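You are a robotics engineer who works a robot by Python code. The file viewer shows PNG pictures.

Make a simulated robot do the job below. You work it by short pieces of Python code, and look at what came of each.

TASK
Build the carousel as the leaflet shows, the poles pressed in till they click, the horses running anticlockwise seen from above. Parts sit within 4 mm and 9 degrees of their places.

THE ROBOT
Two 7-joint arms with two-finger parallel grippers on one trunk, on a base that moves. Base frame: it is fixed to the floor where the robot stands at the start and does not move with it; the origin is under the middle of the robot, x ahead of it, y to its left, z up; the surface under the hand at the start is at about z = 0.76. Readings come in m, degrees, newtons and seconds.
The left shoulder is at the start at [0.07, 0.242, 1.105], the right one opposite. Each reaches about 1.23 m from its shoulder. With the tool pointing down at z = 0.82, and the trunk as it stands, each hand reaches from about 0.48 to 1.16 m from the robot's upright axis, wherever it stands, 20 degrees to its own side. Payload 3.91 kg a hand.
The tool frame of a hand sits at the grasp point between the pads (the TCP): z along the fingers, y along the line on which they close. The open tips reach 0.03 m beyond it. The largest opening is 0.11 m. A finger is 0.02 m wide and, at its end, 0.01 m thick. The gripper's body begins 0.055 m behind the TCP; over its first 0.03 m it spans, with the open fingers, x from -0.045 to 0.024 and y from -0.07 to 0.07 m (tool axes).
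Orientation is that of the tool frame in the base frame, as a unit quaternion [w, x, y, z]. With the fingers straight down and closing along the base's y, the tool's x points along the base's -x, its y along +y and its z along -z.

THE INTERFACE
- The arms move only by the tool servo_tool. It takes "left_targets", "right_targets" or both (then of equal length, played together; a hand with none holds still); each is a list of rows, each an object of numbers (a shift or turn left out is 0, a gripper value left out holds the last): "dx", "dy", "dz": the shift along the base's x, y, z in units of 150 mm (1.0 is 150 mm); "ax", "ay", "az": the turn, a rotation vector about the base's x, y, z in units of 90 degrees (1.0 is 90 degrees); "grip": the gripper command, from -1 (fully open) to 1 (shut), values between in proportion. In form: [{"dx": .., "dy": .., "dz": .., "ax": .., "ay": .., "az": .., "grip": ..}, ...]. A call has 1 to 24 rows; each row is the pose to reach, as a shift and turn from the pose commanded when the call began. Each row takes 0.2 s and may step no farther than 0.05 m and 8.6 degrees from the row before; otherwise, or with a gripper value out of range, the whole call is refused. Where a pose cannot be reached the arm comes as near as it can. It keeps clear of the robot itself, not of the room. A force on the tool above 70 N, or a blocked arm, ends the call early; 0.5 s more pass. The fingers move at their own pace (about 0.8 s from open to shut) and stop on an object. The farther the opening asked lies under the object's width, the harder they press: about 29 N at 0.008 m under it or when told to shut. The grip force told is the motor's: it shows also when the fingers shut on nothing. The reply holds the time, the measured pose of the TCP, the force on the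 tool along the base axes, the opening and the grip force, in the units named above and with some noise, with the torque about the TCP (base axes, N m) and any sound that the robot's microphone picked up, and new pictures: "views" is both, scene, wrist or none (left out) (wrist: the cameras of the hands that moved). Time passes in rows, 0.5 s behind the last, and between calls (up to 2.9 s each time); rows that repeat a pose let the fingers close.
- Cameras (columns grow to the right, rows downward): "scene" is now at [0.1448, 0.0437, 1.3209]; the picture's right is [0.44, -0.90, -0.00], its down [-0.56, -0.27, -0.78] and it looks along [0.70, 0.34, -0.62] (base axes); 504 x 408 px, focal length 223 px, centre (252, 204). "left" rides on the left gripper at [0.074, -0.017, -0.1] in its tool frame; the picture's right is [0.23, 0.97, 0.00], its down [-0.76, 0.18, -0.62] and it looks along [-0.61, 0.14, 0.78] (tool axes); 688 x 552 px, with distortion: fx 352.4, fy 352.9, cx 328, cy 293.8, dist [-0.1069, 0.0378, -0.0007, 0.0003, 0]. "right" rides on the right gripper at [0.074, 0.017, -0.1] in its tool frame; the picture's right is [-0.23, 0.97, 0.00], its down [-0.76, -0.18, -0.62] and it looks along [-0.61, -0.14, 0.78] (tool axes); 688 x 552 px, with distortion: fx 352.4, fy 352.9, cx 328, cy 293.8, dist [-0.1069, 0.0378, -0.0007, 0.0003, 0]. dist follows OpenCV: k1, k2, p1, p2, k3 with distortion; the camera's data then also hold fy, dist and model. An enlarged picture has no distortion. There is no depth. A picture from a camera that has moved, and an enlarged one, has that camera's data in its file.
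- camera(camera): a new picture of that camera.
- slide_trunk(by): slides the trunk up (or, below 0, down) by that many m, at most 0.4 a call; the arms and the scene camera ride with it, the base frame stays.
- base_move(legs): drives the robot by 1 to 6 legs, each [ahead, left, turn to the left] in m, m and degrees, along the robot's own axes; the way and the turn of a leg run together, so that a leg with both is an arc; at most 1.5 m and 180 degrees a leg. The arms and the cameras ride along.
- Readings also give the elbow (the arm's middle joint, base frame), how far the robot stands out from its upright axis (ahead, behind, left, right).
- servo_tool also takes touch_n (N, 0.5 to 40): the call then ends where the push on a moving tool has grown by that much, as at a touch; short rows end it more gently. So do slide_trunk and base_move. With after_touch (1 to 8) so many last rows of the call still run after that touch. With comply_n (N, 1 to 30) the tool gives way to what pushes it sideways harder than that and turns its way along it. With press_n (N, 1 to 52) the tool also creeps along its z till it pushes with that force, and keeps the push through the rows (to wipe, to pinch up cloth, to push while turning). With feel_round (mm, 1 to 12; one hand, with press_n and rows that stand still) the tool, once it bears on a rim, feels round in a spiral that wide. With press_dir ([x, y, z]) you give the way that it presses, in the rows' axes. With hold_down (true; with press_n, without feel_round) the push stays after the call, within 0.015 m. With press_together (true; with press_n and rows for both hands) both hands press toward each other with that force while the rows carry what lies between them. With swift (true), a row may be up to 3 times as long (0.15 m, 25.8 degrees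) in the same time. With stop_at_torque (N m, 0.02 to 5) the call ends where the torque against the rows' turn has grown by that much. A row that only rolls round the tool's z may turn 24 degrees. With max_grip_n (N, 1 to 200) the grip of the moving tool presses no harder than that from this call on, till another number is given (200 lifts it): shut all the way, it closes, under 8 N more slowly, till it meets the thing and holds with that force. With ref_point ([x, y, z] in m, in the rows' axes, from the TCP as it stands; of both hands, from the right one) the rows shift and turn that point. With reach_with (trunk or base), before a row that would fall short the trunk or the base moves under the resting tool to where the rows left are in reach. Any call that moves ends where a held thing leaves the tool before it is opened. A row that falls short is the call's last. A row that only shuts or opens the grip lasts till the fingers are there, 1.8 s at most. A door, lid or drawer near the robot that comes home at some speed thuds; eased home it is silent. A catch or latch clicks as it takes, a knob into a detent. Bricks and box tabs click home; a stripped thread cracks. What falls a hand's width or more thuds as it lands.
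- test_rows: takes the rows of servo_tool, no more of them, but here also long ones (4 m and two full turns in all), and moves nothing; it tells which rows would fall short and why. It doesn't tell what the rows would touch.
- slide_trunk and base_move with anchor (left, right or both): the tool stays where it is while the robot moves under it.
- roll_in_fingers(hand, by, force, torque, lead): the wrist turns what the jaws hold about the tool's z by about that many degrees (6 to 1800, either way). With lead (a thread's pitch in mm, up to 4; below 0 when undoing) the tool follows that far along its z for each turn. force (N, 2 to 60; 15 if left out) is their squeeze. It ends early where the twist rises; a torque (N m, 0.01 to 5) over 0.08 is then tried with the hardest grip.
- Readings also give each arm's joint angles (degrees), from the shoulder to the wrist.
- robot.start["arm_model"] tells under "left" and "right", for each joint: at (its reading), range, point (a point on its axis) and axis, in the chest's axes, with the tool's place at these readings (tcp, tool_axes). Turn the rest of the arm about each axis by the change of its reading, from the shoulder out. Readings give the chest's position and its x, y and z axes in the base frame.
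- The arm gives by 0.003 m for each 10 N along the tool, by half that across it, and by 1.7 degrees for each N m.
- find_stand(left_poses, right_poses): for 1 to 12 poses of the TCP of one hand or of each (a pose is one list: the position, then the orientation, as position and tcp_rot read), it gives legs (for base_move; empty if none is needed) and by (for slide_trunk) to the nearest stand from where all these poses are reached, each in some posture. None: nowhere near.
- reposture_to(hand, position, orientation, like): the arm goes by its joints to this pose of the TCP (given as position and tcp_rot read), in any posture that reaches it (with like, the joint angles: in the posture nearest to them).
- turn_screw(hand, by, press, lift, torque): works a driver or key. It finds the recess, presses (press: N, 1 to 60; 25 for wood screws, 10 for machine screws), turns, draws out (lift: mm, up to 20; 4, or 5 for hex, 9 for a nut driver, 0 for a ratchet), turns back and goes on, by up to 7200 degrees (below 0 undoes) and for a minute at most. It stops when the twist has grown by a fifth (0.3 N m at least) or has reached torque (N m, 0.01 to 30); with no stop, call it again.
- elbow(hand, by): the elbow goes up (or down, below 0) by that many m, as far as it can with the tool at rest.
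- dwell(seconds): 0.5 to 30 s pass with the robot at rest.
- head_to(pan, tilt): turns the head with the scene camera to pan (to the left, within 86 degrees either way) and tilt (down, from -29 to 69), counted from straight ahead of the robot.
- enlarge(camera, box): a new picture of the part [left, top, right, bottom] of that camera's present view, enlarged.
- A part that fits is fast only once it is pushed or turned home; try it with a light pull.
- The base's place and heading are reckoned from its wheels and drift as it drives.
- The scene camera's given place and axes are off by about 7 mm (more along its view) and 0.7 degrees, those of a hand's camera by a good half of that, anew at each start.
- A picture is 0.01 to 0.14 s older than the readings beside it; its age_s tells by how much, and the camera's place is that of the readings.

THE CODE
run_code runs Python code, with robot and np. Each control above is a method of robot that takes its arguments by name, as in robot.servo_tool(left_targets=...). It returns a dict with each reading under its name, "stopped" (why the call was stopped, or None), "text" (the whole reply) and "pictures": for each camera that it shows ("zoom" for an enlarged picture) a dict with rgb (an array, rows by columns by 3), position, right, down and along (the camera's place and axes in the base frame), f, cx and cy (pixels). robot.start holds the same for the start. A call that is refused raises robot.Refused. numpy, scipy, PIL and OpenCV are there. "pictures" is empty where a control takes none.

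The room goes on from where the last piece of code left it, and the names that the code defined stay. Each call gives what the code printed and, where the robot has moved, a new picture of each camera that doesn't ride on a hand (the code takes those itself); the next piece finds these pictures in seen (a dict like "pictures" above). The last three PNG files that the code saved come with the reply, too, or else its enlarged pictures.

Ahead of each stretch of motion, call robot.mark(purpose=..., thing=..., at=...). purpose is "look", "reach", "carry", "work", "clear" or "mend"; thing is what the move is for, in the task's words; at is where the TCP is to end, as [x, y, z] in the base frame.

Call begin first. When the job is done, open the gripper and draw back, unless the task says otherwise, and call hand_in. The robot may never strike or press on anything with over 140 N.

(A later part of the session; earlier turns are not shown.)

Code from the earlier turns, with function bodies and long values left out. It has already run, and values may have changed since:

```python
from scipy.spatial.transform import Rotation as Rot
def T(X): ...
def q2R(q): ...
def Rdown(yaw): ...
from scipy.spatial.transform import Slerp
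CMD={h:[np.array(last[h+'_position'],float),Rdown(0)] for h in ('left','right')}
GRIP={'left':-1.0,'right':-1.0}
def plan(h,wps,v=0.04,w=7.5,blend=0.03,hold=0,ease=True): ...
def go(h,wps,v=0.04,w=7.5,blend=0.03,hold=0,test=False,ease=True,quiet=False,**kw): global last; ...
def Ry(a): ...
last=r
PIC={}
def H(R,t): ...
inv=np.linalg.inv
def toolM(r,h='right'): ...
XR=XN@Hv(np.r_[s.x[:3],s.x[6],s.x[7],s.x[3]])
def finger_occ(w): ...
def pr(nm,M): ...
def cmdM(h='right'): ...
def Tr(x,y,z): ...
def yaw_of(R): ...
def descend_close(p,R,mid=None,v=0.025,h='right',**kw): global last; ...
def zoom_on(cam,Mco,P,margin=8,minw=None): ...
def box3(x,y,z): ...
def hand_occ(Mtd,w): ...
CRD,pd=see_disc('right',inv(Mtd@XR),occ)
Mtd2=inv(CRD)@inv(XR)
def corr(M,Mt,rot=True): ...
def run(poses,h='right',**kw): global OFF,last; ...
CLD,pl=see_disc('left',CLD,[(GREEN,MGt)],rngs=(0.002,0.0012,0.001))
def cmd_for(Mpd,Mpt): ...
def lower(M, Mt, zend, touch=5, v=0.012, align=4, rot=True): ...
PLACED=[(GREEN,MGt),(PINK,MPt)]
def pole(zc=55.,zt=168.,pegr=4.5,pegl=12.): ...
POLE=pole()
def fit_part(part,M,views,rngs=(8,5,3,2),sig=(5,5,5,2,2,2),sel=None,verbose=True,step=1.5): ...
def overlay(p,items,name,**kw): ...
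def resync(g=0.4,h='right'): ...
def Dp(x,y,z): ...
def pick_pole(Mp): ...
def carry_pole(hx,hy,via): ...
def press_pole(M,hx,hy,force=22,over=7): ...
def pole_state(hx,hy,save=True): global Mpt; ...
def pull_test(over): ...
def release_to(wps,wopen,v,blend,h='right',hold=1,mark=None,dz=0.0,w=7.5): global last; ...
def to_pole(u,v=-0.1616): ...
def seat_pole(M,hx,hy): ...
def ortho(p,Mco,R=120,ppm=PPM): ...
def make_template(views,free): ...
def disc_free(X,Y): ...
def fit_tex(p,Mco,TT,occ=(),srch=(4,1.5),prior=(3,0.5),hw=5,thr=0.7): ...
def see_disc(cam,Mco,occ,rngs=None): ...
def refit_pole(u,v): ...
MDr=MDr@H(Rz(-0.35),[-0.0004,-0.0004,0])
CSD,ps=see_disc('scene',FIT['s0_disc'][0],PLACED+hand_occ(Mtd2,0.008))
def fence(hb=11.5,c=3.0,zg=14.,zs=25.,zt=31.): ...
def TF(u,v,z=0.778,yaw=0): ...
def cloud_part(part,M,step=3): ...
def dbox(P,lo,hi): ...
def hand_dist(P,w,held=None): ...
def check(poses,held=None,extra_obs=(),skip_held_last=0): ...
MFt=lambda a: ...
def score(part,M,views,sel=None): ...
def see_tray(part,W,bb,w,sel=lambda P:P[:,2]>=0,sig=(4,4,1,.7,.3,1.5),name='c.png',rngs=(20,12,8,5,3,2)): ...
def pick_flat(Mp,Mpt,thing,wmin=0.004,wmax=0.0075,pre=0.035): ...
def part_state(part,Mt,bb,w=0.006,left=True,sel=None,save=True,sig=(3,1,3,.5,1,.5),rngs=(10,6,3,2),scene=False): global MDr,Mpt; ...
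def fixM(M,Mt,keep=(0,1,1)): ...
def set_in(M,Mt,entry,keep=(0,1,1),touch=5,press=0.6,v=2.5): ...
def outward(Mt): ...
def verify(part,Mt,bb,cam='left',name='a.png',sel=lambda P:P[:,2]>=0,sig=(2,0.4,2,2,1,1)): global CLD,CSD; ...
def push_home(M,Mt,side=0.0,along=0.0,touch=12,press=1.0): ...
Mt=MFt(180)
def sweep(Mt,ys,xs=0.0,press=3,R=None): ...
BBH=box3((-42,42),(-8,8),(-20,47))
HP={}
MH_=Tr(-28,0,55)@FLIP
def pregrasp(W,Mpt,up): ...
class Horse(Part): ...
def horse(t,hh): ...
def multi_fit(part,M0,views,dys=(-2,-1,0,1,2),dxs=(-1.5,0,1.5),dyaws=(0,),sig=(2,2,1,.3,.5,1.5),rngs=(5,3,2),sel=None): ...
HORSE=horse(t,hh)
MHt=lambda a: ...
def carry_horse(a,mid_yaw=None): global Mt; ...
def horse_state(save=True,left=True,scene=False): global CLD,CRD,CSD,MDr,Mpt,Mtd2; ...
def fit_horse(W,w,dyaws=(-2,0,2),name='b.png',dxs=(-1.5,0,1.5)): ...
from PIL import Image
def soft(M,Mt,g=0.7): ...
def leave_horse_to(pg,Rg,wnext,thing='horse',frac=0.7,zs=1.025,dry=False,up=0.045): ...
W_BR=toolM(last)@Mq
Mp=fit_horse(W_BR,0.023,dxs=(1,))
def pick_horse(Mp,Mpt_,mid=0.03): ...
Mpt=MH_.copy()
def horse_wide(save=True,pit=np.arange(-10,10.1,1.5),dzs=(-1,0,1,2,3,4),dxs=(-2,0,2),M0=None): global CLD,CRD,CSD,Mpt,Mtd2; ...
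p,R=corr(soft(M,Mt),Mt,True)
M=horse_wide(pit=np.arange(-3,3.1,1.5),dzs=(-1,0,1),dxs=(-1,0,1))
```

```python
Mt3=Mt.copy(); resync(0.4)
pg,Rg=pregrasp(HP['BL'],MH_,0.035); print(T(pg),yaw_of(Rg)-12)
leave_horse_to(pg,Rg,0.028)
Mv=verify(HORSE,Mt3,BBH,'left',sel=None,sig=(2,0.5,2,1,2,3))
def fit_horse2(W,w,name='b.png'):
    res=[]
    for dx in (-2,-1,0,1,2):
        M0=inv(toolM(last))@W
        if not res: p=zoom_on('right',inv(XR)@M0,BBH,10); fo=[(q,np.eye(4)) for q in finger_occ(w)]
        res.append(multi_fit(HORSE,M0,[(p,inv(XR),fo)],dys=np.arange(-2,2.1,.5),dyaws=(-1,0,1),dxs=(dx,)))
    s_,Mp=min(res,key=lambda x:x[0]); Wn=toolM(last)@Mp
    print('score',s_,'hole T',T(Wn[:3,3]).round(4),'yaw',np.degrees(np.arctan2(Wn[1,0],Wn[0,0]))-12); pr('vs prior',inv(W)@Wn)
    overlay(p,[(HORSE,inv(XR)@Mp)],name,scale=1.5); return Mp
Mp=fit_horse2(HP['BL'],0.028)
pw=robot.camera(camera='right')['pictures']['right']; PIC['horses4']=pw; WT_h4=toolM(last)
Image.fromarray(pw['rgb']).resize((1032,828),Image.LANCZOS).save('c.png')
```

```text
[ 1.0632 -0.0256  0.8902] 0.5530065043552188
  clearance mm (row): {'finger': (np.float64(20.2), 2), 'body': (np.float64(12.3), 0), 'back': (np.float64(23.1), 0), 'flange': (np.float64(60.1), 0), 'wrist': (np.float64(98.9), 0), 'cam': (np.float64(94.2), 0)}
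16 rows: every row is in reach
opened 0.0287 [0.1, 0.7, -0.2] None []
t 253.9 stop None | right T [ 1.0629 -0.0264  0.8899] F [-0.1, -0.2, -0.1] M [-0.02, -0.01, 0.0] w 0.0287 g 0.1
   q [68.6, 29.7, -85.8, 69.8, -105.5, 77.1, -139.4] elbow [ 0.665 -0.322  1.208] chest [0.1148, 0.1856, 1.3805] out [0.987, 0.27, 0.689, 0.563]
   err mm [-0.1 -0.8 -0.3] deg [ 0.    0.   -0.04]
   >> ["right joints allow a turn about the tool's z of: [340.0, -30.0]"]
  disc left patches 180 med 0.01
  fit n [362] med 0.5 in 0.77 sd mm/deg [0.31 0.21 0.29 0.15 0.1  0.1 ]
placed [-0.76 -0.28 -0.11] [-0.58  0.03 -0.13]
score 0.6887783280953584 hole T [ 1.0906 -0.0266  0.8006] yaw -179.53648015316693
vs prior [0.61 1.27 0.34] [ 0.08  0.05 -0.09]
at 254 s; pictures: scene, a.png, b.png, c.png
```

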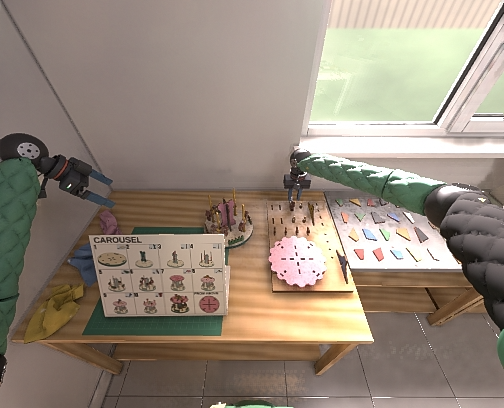

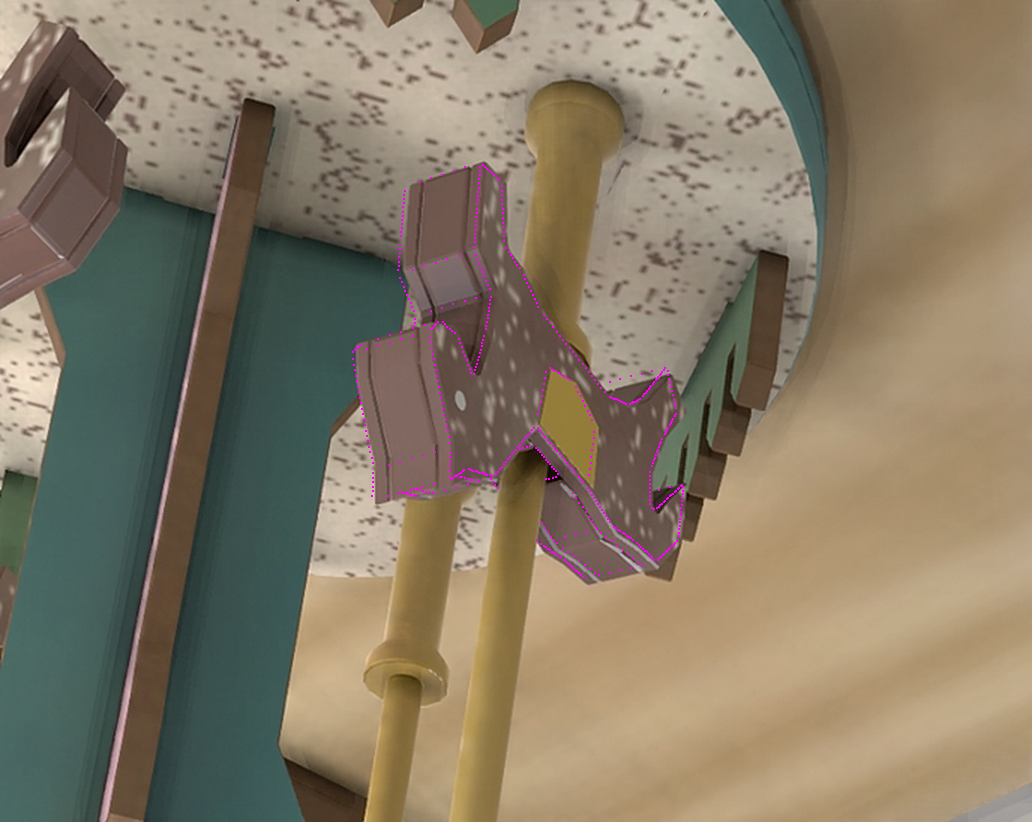

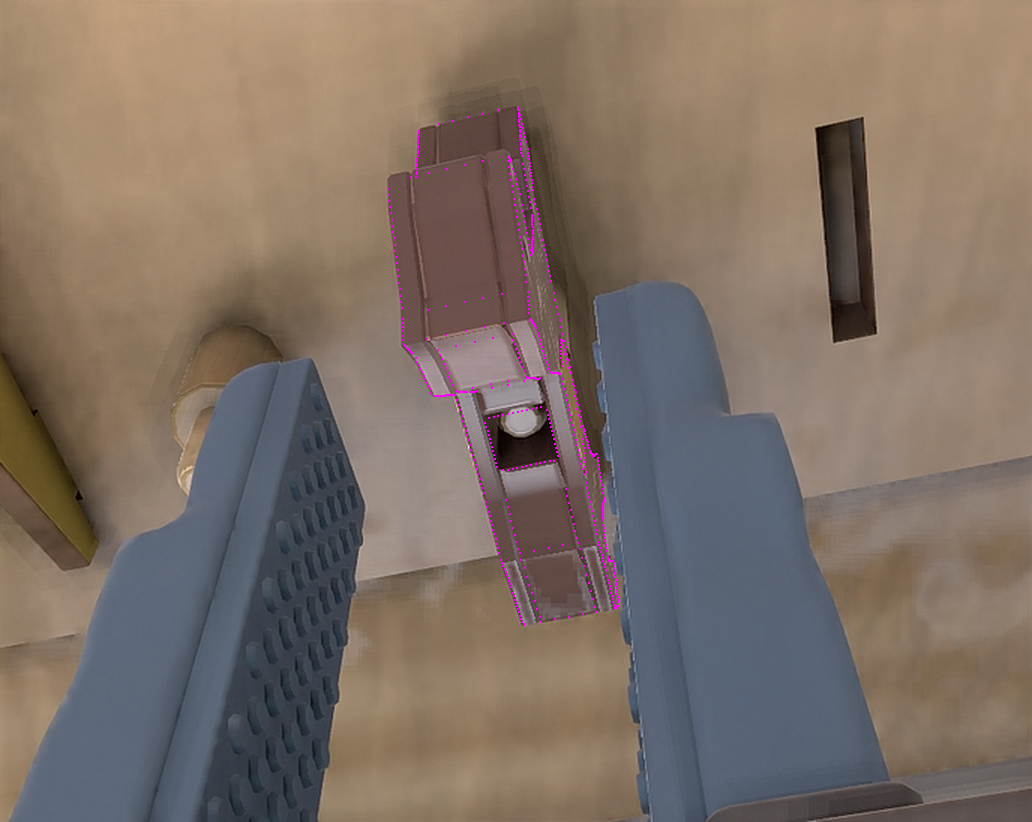

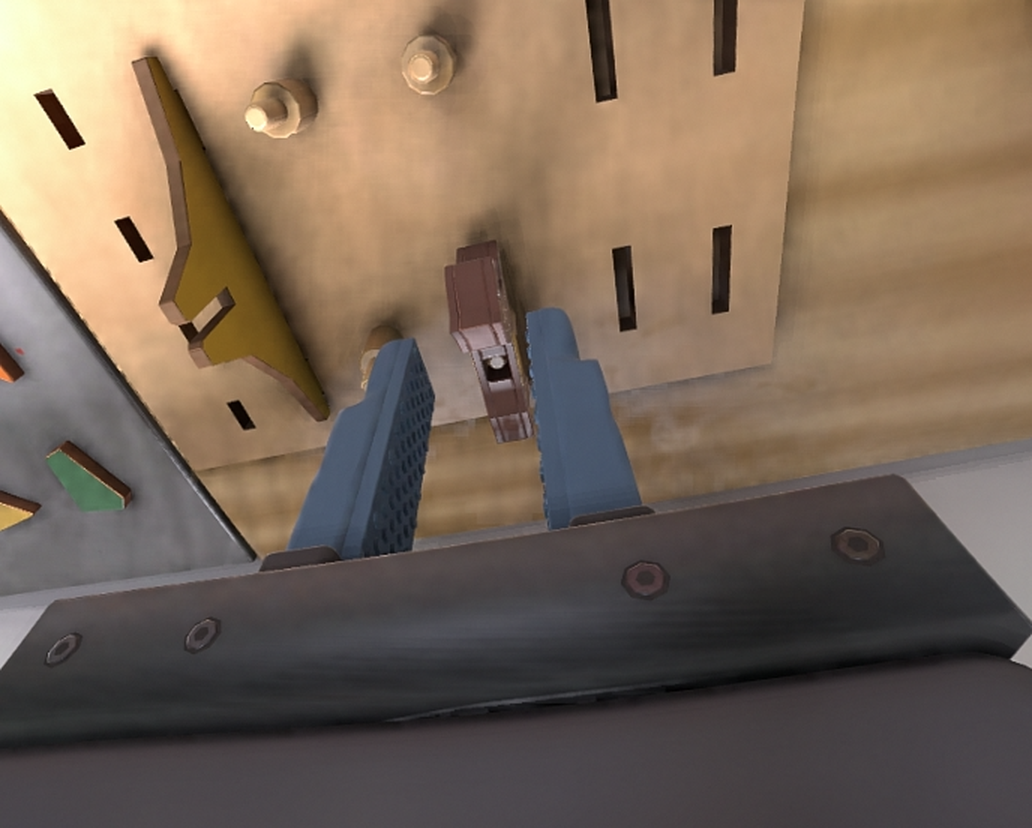

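```python
PIC['yel_r1']=robot.enlarge(camera='right',box=[10,20,350,300])['pictures']['zoom']; WT_y1=toolM(last)
def carry_horse(a,hov=121):
    global Mt
    Mt=MHt(a); ph,Rp=cmd_for(Tr(0,0,hov)@Mt,Mpt); p0,R0_=CMD['right']; p0=p0.copy()
    d=ph-p0; d[2]=0
    Rm=Slerp([0,1],Rot.from_matrix([R0_,Rp]))(0.3).as_matrix()
    wps=[(p0+[0,0,0.026],None),(p0+[0,0,0.075],None),(np.r_[(p0+0.3*d)[:2],1.04],Rm),(ph+[0,0,0.036],Rp),(ph,Rp)]
    kw=dict(v=[0.007,0.022,0.038,0.038,0.018],blend=[0,0.025,0.06,0.025])
    b=check(plan('right',wps,**kw),held=(Mpt,BBH),skip_held_last=3); t=go('right',wps,test=True); assert min(x[0] for x in b.values())>6 and 'every row' in t
    robot.mark(purpose='carry',thing='horse',at=(ph-[0,0,hov/1000]).tolist())
    r=go('right',wps,hold=1,**kw); assert r['stopped'] is None; resync()
Mpt=MH_.copy(); Mpt[2,3]=0.054; pick_horse(Mp,Mpt,0.026)
carry_horse(315); M=horse_wide(pit=np.arange(-6,3.1,1.5),dzs=(-1,0,1,2,3,4),dxs=(-1.5,0,1.5))
```

```text
t 255.5 stop None | right T [ 1.0627 -0.0256  0.856 ] F [0.2, 0.3, 0.2] M [-0.01, -0.02, -0.04] w 0.0147 g 29.0
   q [67.0, 28.5, -86.4, 67.1, -106.2, 74.9, -140.4] elbow [ 0.663 -0.307  1.19 ] chest [0.1145, 0.1854, 1.3805] out [0.988, 0.27, 0.689, 0.552]
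   err mm [-0.2  0.7  1.3] ["right joints allow a turn about the tool's z of: [340.0, -30.0]"]
  clearance mm (row): {'finger': (np.float64(37.1), 23), 'body': (np.float64(117.0), 23), 'back': (np.float64(132.0), 23), 'flange': (np.float64(169.0), 23), 'wrist': (np.float64(205.4), 23), 'cam': (np.float64(173.0), 23), 'held': (np.float64(22.4), 20)}
19 rows: every row is in reach
t 257.6 stop stopped in row 9 (right hand): the held thing left the tool; the commanded pose is now the measured one | right T [ 1.062  -0.0148  0.9427] F [-0.4, 0.0, -0.2] M [-0.05, 0.01, -0.02] w 0.0 g 23.1
   q [71.3, 30.4, -85.0, 73.1, -104.5, 80.5, -133.2] elbow [ 0.665 -0.326  1.228] chest [0.1141, 0.1852, 1.3812] out [0.986, 0.27, 0.688, 0.571]
   err mm [0. 0. 0.] deg [ 0.07 -0.14 44.16]
   >> ["right joints allow a turn about the tool's z of: [330.0, -30.0]", 'stopped in row 9 (right hand): the held thing left the tool; the commanded pose is now the measured one']
Traceback (most recent call last):
  File "code109", line 13, in <module>
    carry_horse(315); M=horse_wide(pit=np.arange(-6,3.1,1.5),dzs=(-1,0,1,2,3,4),dxs=(-1.5,0,1.5))
    ~~~~~~~~~~~^^^^^
  File "code109", line 11, in carry_horse
    r=go('right',wps,hold=1,**kw); assert r['stopped'] is None; resync()
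                                          ^^^^^^^^^^^^^^^^^^^^
AssertionError
at 258 s; pictures: scene, 526_zoom.png
```

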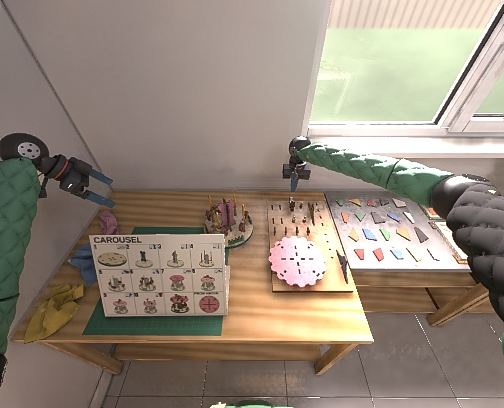

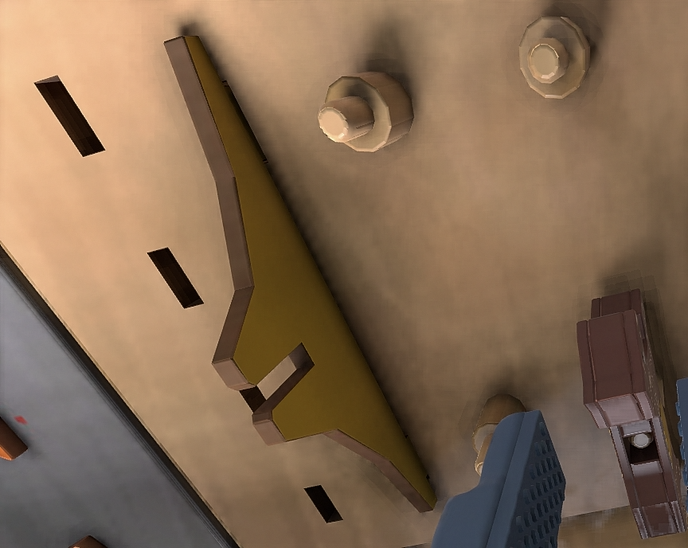

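```python
CMD['right']=[np.array(last['right_position'],float),q2R(last['right_tcp_rot'])]; GRIP['right']=1.0
print(last['text'])
pw=robot.camera(camera='right')['pictures']['right']; Image.fromarray(pw['rgb']).resize((1032,828),Image.LANCZOS).save('a.png')
pl=zoom_on('left',CLD@inv(MDr)@HP['BL'],BBH,25); Image.fromarray(pl['rgb']).save('b.png')
ps=zoom_on('scene',CSD@inv(MDr)@HP['BL'],BBH,10); Image.fromarray(ps['rgb']).resize((1008,816),Image.LANCZOS).save('c.png')
```

```text
clock: 257.6
left_position: [0.6643, 0.7816, 1.1341]
left_tcp_rot: [0.257, 0.404, 0.87, -0.12]
left_contact_force: [-0.3, 0.6, -0.5]
left_moment: [-0.03, 0.01, 0.0]
left_width: 0.1101
left_grasp_force: 0.1
left_joint angles: [16.1, 40.5, 10.3, 113.2, 73.8, -106.0, -39.5]
left_elbow: [0.1888, 0.8132, 1.0007]
right_position: [1.0419, 0.2063, 0.9427]
right_tcp_rot: [0.001, -0.074, 0.997, 0.001]
right_contact_force: [-0.4, 0.0, -0.2]
right_moment: [-0.05, 0.01, -0.02]
right_width: 0.0
right_grasp_force: 23.1
right_joint angles: [71.3, 30.4, -85.0, 73.1, -104.5, 80.5, -133.2]
right_elbow: [0.7182, -0.1802, 1.2285]
right joints allow a turn about the tool's z of: [330.0, -30.0]
trunk travel left (down, up): [-0.826, 0.114]
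robot x, y, heading: [0.1005, 0.1802, 12.3]
stands out: [0.986, 0.27, 0.688, 0.571]
chest position: [0.1141, 0.1852, 1.3812]
chest axes: [[0.9775, 0.2108, -0.0096], [-0.2108, 0.9775, -0.0013], [0.0091, 0.0033, 1.0]]
head pan, tilt: [-0.1, 44.0]
stopped in row 9 (right hand): the held thing left the tool; the commanded pose is now the measured one
at 258 s; pictures: a.png, b.png, c.png
```

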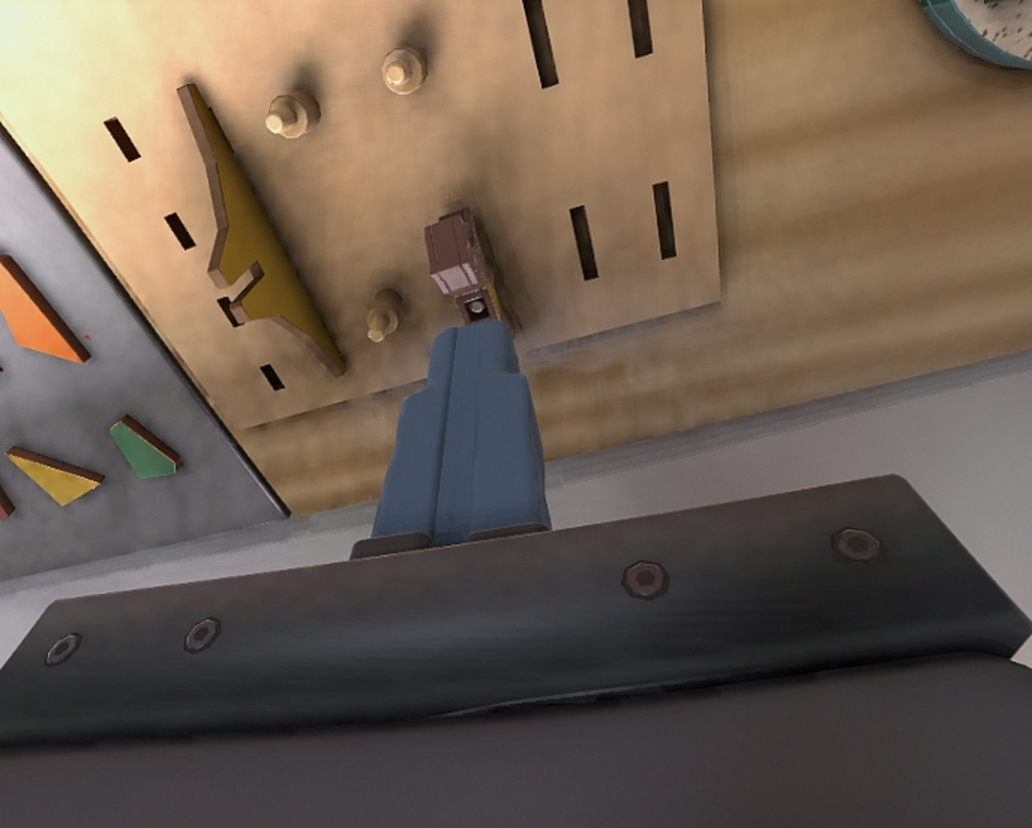

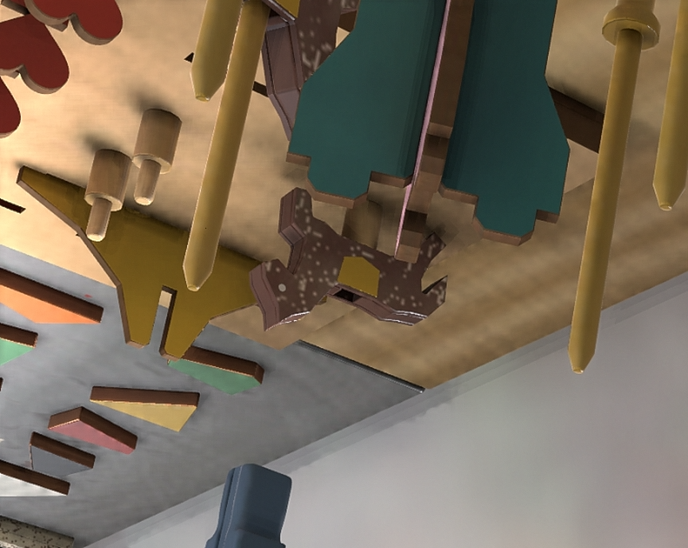

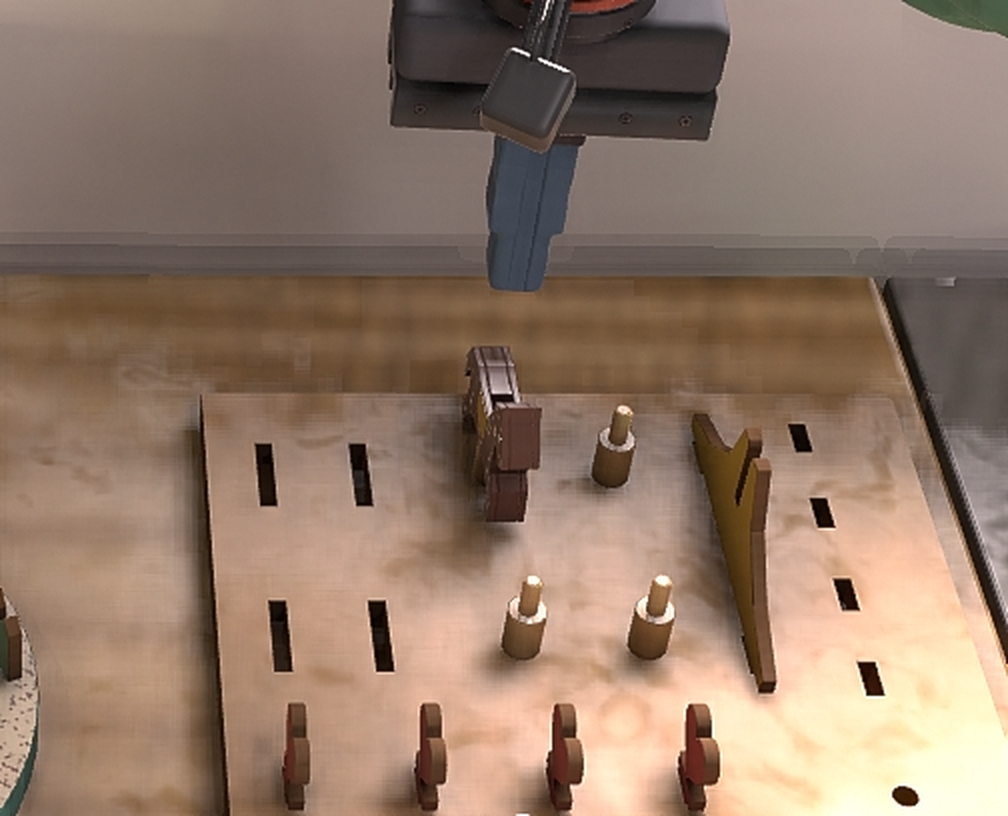

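```python
MH2=MH_.copy(); MH2[0,3]=-0.0305; MH2[2,3]=0.047
Mp=fit_horse2(HP['BL'],0.0,name='a.png'); W_BL=toolM(last)@Mp
pg,Rg=pregrasp(W_BL,MH2,0.038); print(T(pg),yaw_of(Rg)-12)
robot.mark(purpose='mend',thing='horse',at=(pg-[0,0,0.038]).tolist())
r=go('right',[(pg+[0,0,0.02],Rg,0.028),(pg,Rg,0.028)],v=[0.018,0.012],blend=[0.005],hold=1); resync(0.5)
Mp=fit_horse2(W_BL,0.028); pr('horse vs grip',inv(MH2)@Mp)
pz=zoom_on('right',inv(XR)@Mp,box3((-0.008,0.008),(-0.008,0.008),(0.01,0.021)) if 0 else np.array([[x,y,z] for x in(-.009,.009) for y in(-.009,.009) for z in (0.01,0.021)]),10)
overlay(pz,[(HORSE,inv(XR)@Mp)],'c.png',scale=1.5)
```

```text
score 0.7078283450998886 hole T [ 1.0887 -0.0252  0.8003] yaw -178.0655185302545
vs prior [ 2.42 -0.17  0.05] [-0.1   0.06  1.38]
[ 1.0583 -0.0262  0.8853] 1.9351715207329114
t 259.0 stop None | right T [ 1.0586 -0.0264  0.8853] F [0.1, -0.6, -0.8] M [0.0, -0.01, -0.01] w 0.0288 g 0.1
   q [68.6, 29.9, -86.4, 70.2, -105.5, 76.8, -140.0] elbow [ 0.66  -0.323  1.204] chest [0.1137, 0.1862, 1.3812] out [0.984, 0.27, 0.689, 0.564]
   err mm [ 0.4 -0.1  0. ] deg [-0.23 -0.03 -0.15]
   >> ["right joints allow a turn about the tool's z of: [340.0, -30.0]"]
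score 0.6690713240426427 hole T [ 1.0896 -0.0251  0.8008] yaw -177.87989064212098
vs prior [-0.85 -0.08  0.53] [0.11 0.06 0.19]
horse vs grip [ -0.51  -0.7  -37.47] [-0.34  0.26  0.34]
at 259 s; pictures: scene, a.png, b.png, c.png
```

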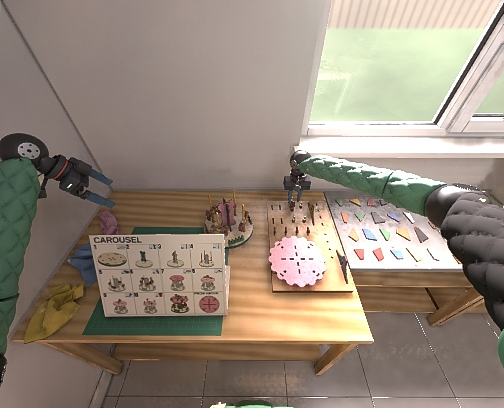

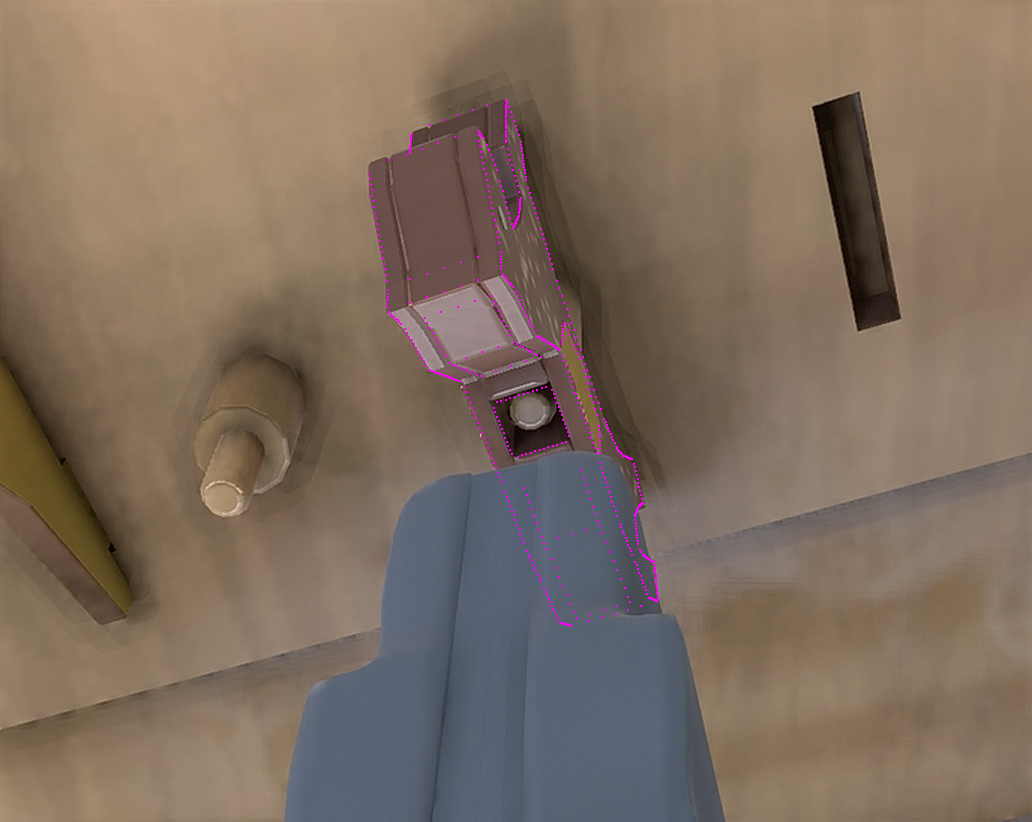

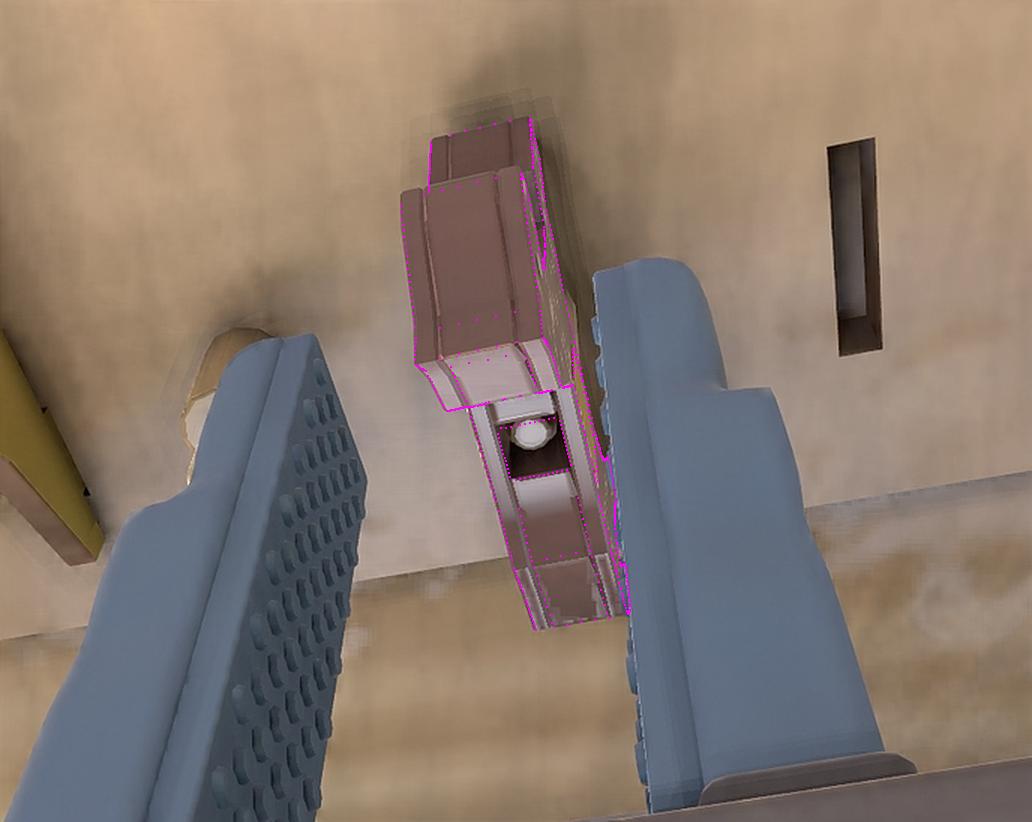

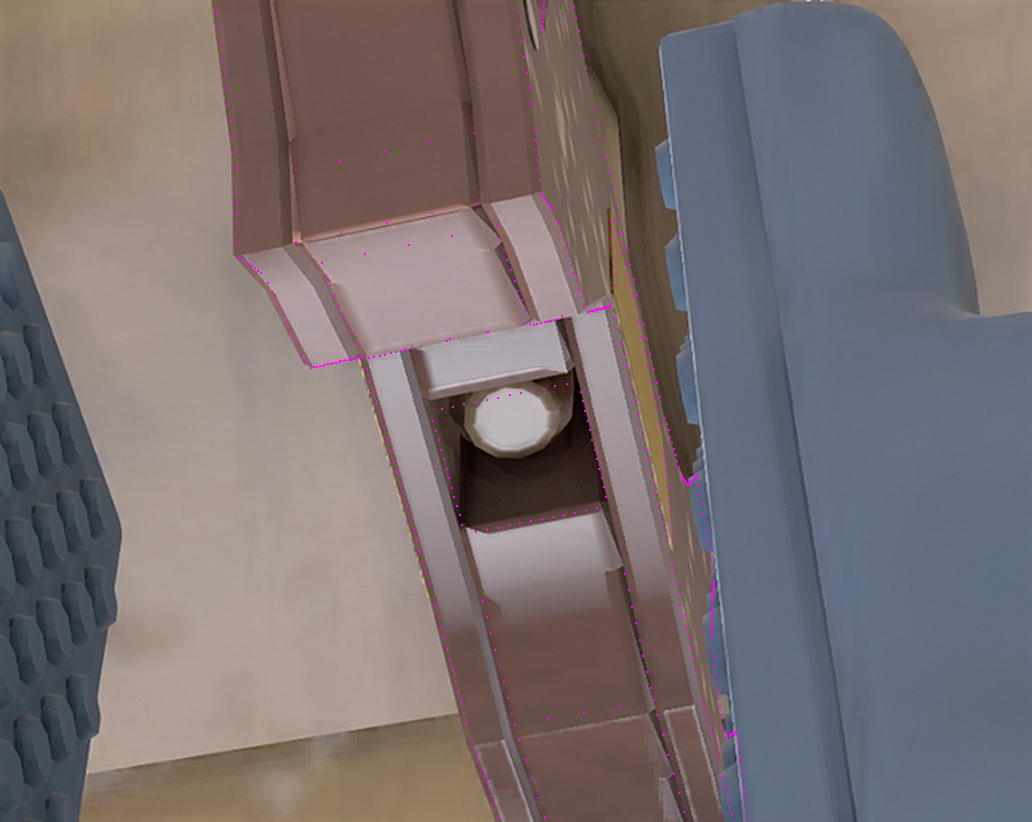

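```python
MH2[2,3]=0.0485; MH2[0,3]=-0.030
Mpt=MH2.copy()
W=cmdM()@Mp@inv(Mpt); R=Rdown(yaw_of(W[:3,:3])); p=(cmdM()@Mp)[:3,3]-R@Mpt[:3,3]
c=CMD['right'][0]; p[:2]=p[:2]-0.25*np.clip(p[:2]-c[:2],-0.002,0.002)
robot.mark(purpose='mend',thing='horse',at=p.tolist())
r=descend_close(p,R,mid=p+[0,0,0.028],v=0.014); assert r['stopped'] is None and 0.012<r['right_width']<0.017
pA=np.array(r['right_position'])
robot.mark(purpose='carry',thing='horse',at=(p+[0,0,0.022]).tolist())
r=run([(p+[0,0,z/1000],R,1.0) for z in (2,5,9,13,17.5,22)],touch_n=4)
print((np.array(r['right_position'])-pA)*1000)
M0=Mpt; pz=zoom_on('right',inv(XR)@M0,BBH,8); overlay(pz,[(HORSE,inv(XR)@M0)],'a.png',scale=1.5)
pl=zoom_on('left',CLD@inv(MDr)@toolM(last)@M0,BBH,25); overlay(pl,[(HORSE,CLD@inv(MDr)@toolM(last)@M0)],'b.png',scale=1.5)
```

```text
t 260.9 stop None | right T [ 1.0598 -0.0263  0.849 ] F [2.3, 0.5, -0.6] M [-0.03, -0.05, -0.02] w 0.0148 g 28.8
   q [66.9, 28.5, -87.1, 67.2, -106.2, 74.6, -141.6] elbow [ 0.66  -0.312  1.187] chest [0.114, 0.1863, 1.3812] out [0.986, 0.27, 0.689, 0.551]
   err mm [ 0.7 -0.3 -0.3] ["right joints allow a turn about the tool's z of: [340.0, -30.0]"]
t 262.5 stop None | right T [ 1.06   -0.0269  0.8715] F [-0.3, -0.3, 0.3] M [0.02, -0.01, -0.01] w 0.0148 g 28.8
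   q [68.0, 29.2, -86.8, 68.9, -105.7, 76.0, -141.0] elbow [ 0.664 -0.319  1.197] chest [0.1136, 0.1861, 1.3812] out [0.985, 0.27, 0.689, 0.558]
   err mm [ 1.  -0.8  0.2] []
[ 0.3 -0.5 22.5]
at 263 s; pictures: scene, a.png, b.png
```

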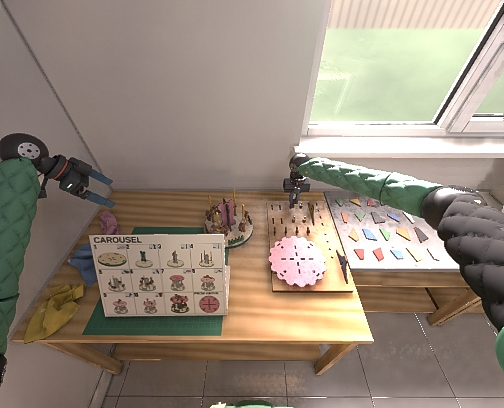

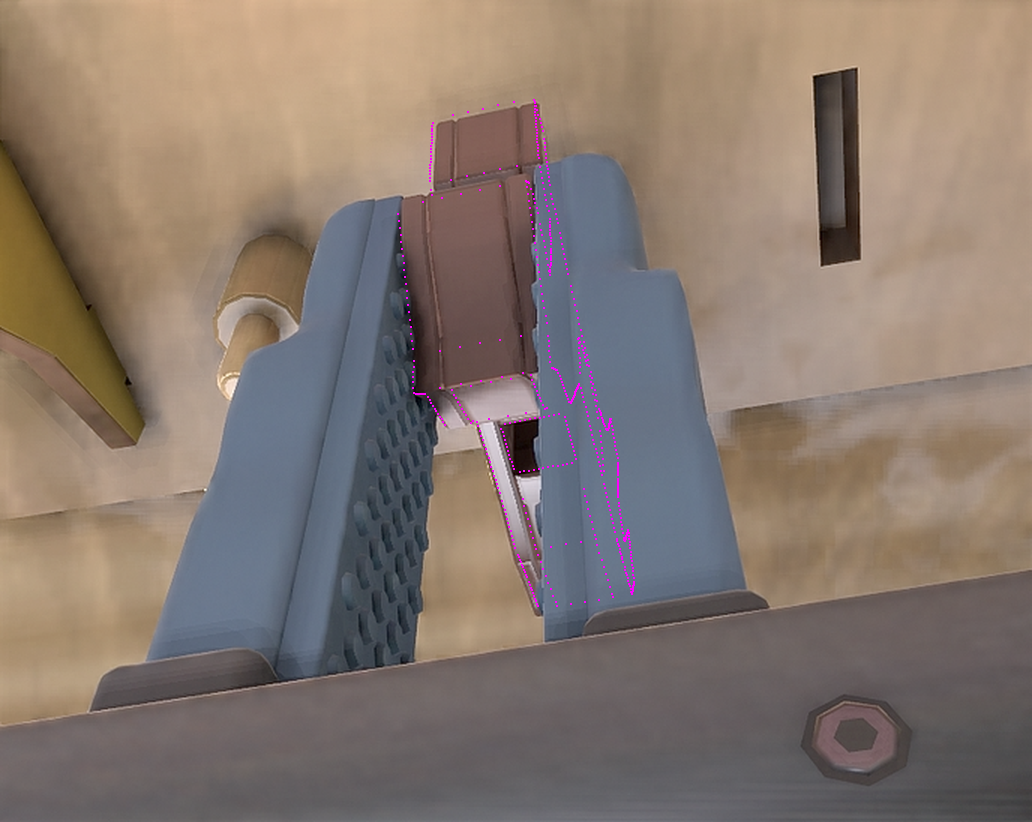

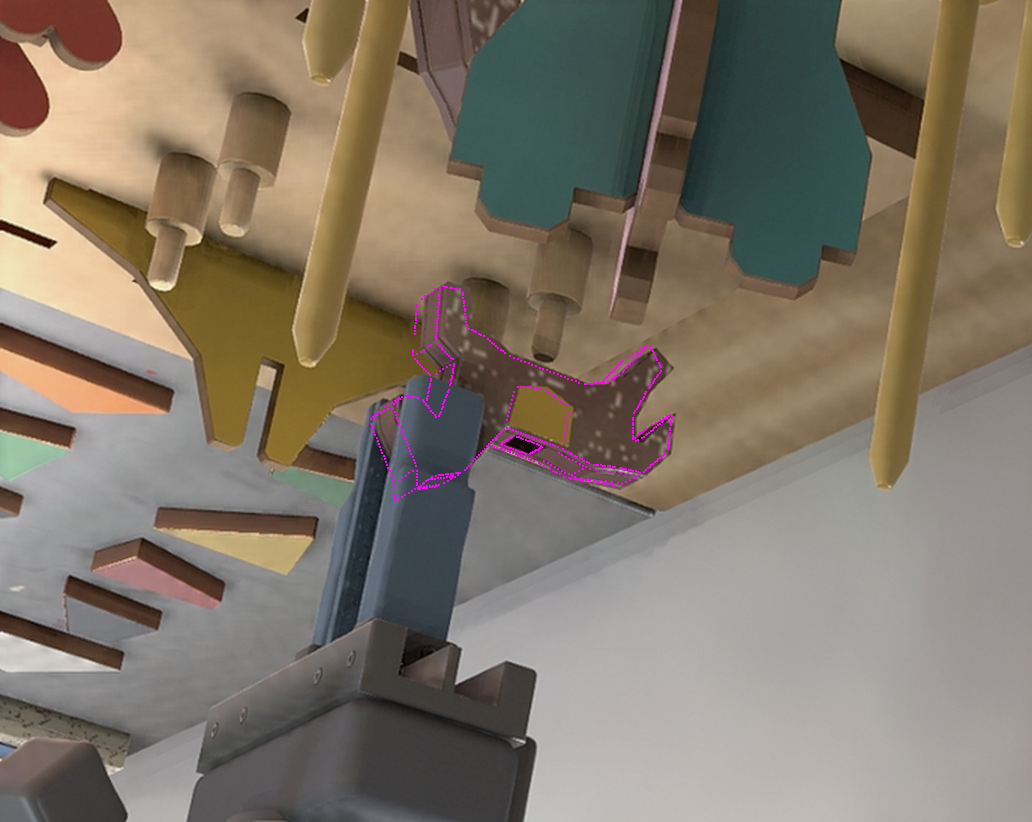

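```python
Mt=MHt(315); hov=120; ph,Rp=cmd_for(Tr(0,0,hov)@Mt,Mpt); p0,R0_=CMD['right']; p0=p0.copy()
d=ph-p0; d[2]=0
Rm=Slerp([0,1],Rot.from_matrix([R0_,Rp]))(0.3).as_matrix()
wps=[(p0+[0,0,0.05],None),(np.r_[(p0+0.3*d)[:2],1.034],Rm),(ph+[0,0,0.036],Rp),(ph,Rp)]
kw=dict(v=[0.022,0.036,0.036,0.018],blend=[0.025,0.06,0.025])
b=check(plan('right',wps,**kw),held=(Mpt,BBH),skip_held_last=3); t=go('right',wps,test=True); assert min(x[0] for x in b.values())>6 and 'every row' in t
robot.mark(purpose='carry',thing='horse',at=(ph-[0,0,hov/1000]).tolist())
r=go('right',wps,hold=1,**kw); assert r['stopped'] is None; resync()
M=horse_wide(pit=np.arange(-4.5,3.1,1.5),dzs=(-1,0,1,2),dxs=(-1.5,0,1.5))
```

```text
clearance mm (row): {'finger': (np.float64(32.7), 20), 'body': (np.float64(110.6), 20), 'back': (np.float64(125.5), 20), 'flange': (np.float64(162.5), 20), 'wrist': (np.float64(199.1), 20), 'cam': (np.float64(167.7), 20), 'held': (np.float64(21.2), 17)}
19 rows: every row is in reach
t 267.1 stop None | right T [1.0484 0.279  1.003 ] F [-0.1, 0.1, 0.7] M [0.01, 0.0, 0.0] w 0.0148 g 29.8
   q [71.6, 7.0, -78.6, 63.8, -110.5, 89.3, -14.3] elbow [ 0.723 -0.115  1.217] chest [0.1127, 0.188, 1.3803] out [0.978, 0.27, 0.69, 0.359]
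   err mm [-0.1 -0.  -0.5] deg [0.09 0.09 0.36]
   >> ["right joints allow a turn about the tool's z of: [210.0, -150.0]"]
  disc right patches 251 med 0.02
  disc left patches 181 med 0.02
  disc scene patches 151 med 0.02
[(np.float64(0.82), np.float64(1.5), np.float64(2.0), np.float64(0.0)), (np.float64(0.84), np.float64(1.5), np.float64(1.0), np.float64(0.0)), (np.float64(0.87), np.float64(0.0), np.float64(1.0), np.float64(0.0)), (np.float64(0.88), np.float64(3.0), np.float64(2.0), np.float64(0.0)), (np.float64(0.88), np.float64(0.0), np.float64(-1.0), np.float64(1.5))]
horse in its place frame (score 0.71) [ -1.52  -0.1  119.26] [ 0.12  1.54 -0.25]
  in tool [-31.2   -0.42  49.03] pitch 1.63
at 267 s; pictures: scene, a.png, b.png, c.png
```

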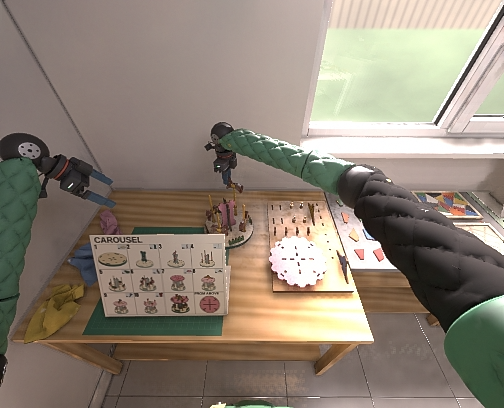

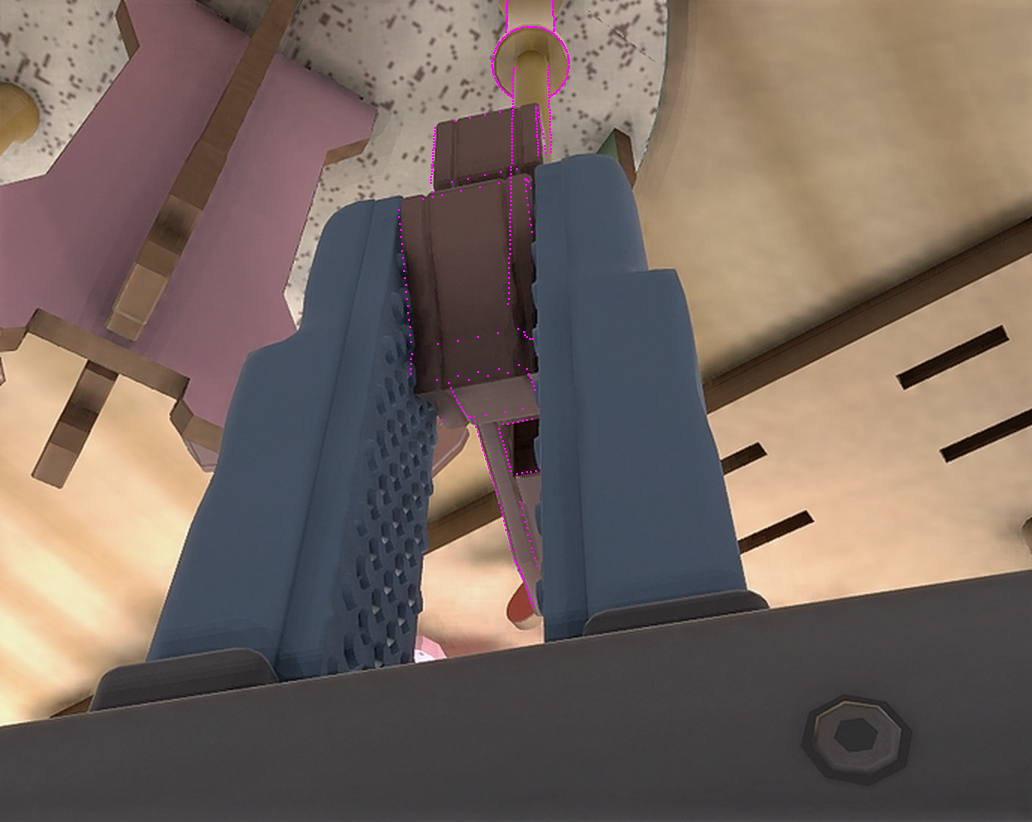

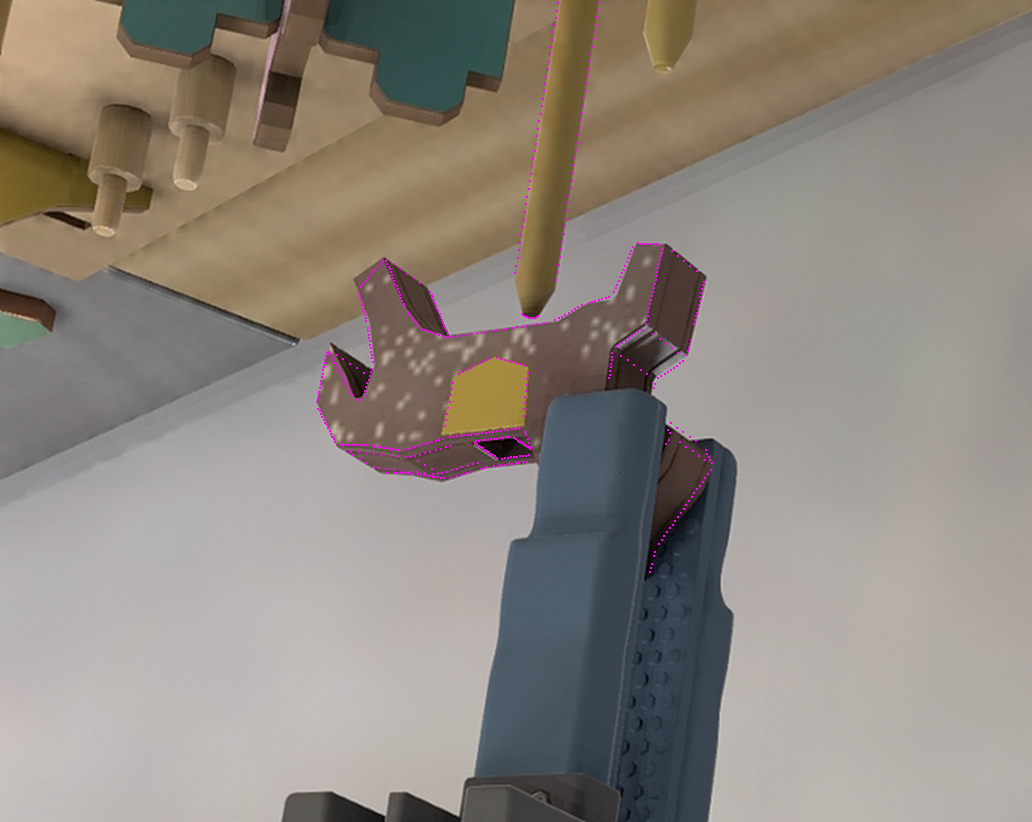

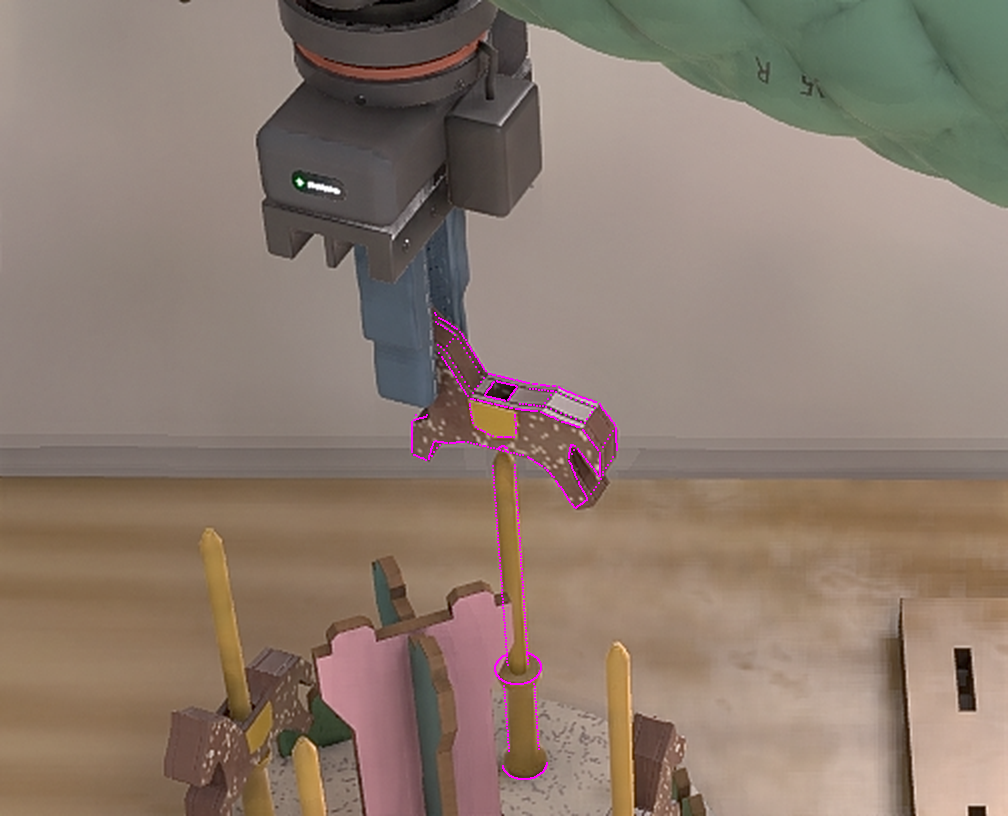

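```python
p,R=corr(soft(M,Mt),Mt,False)
robot.mark(purpose='carry',thing='horse',at=p.tolist())
r=lower(soft(M,Mt),Mt,1.8,touch=6,v=0.012,rot=False)
M=horse_wide(pit=np.arange(-1.5,1.6,1.5),dzs=(-1,0,1),dxs=(-1,0,1))
```

```text
t 272.8 stop stopped in row 13 (right hand): the force on the tool changed by as much as was asked; the commanded pose now lies on the row's line, as far along as the tool got | right T [1.0487 0.2806 0.8879] F [-0.4, 0.3, 0.7] M [-0.02, -0.01, 0.02] w 0.0148 g 29.0
   q [66.7, 4.3, -81.8, 56.0, -113.0, 81.7, -17.7] elbow [ 0.707 -0.092  1.17 ] chest [0.1125, 0.1883, 1.3802] out [0.979, 0.27, 0.691, 0.332]
   err mm [-0.2  0.5  0. ] []
  disc right patches 181 med 0.02
  disc left patches 180 med 0.02
  disc scene patches 152 med 0.02
[(np.float64(0.71), np.float64(0.0), np.float64(0.0), np.float64(0.0)), (np.float64(0.77), np.float64(1.5), np.float64(1.0), np.float64(0.0)), (np.float64(0.82), np.float64(-1.5), np.float64(-1.0), np.float64(-1.0)), (np.float64(0.84), np.float64(0.0), np.float64(0.0), np.float64(-1.0)), (np.float64(0.85), np.float64(-1.5), np.float64(0.0), np.float64(-1.0))]
horse in its place frame (score 0.67) [-0.44 -0.43  4.94] [-0.02  1.76 -0.41]
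  in tool [-31.35  -0.43  49.17] pitch 1.79
at 273 s; pictures: scene, a.png, b.png, c.png
```

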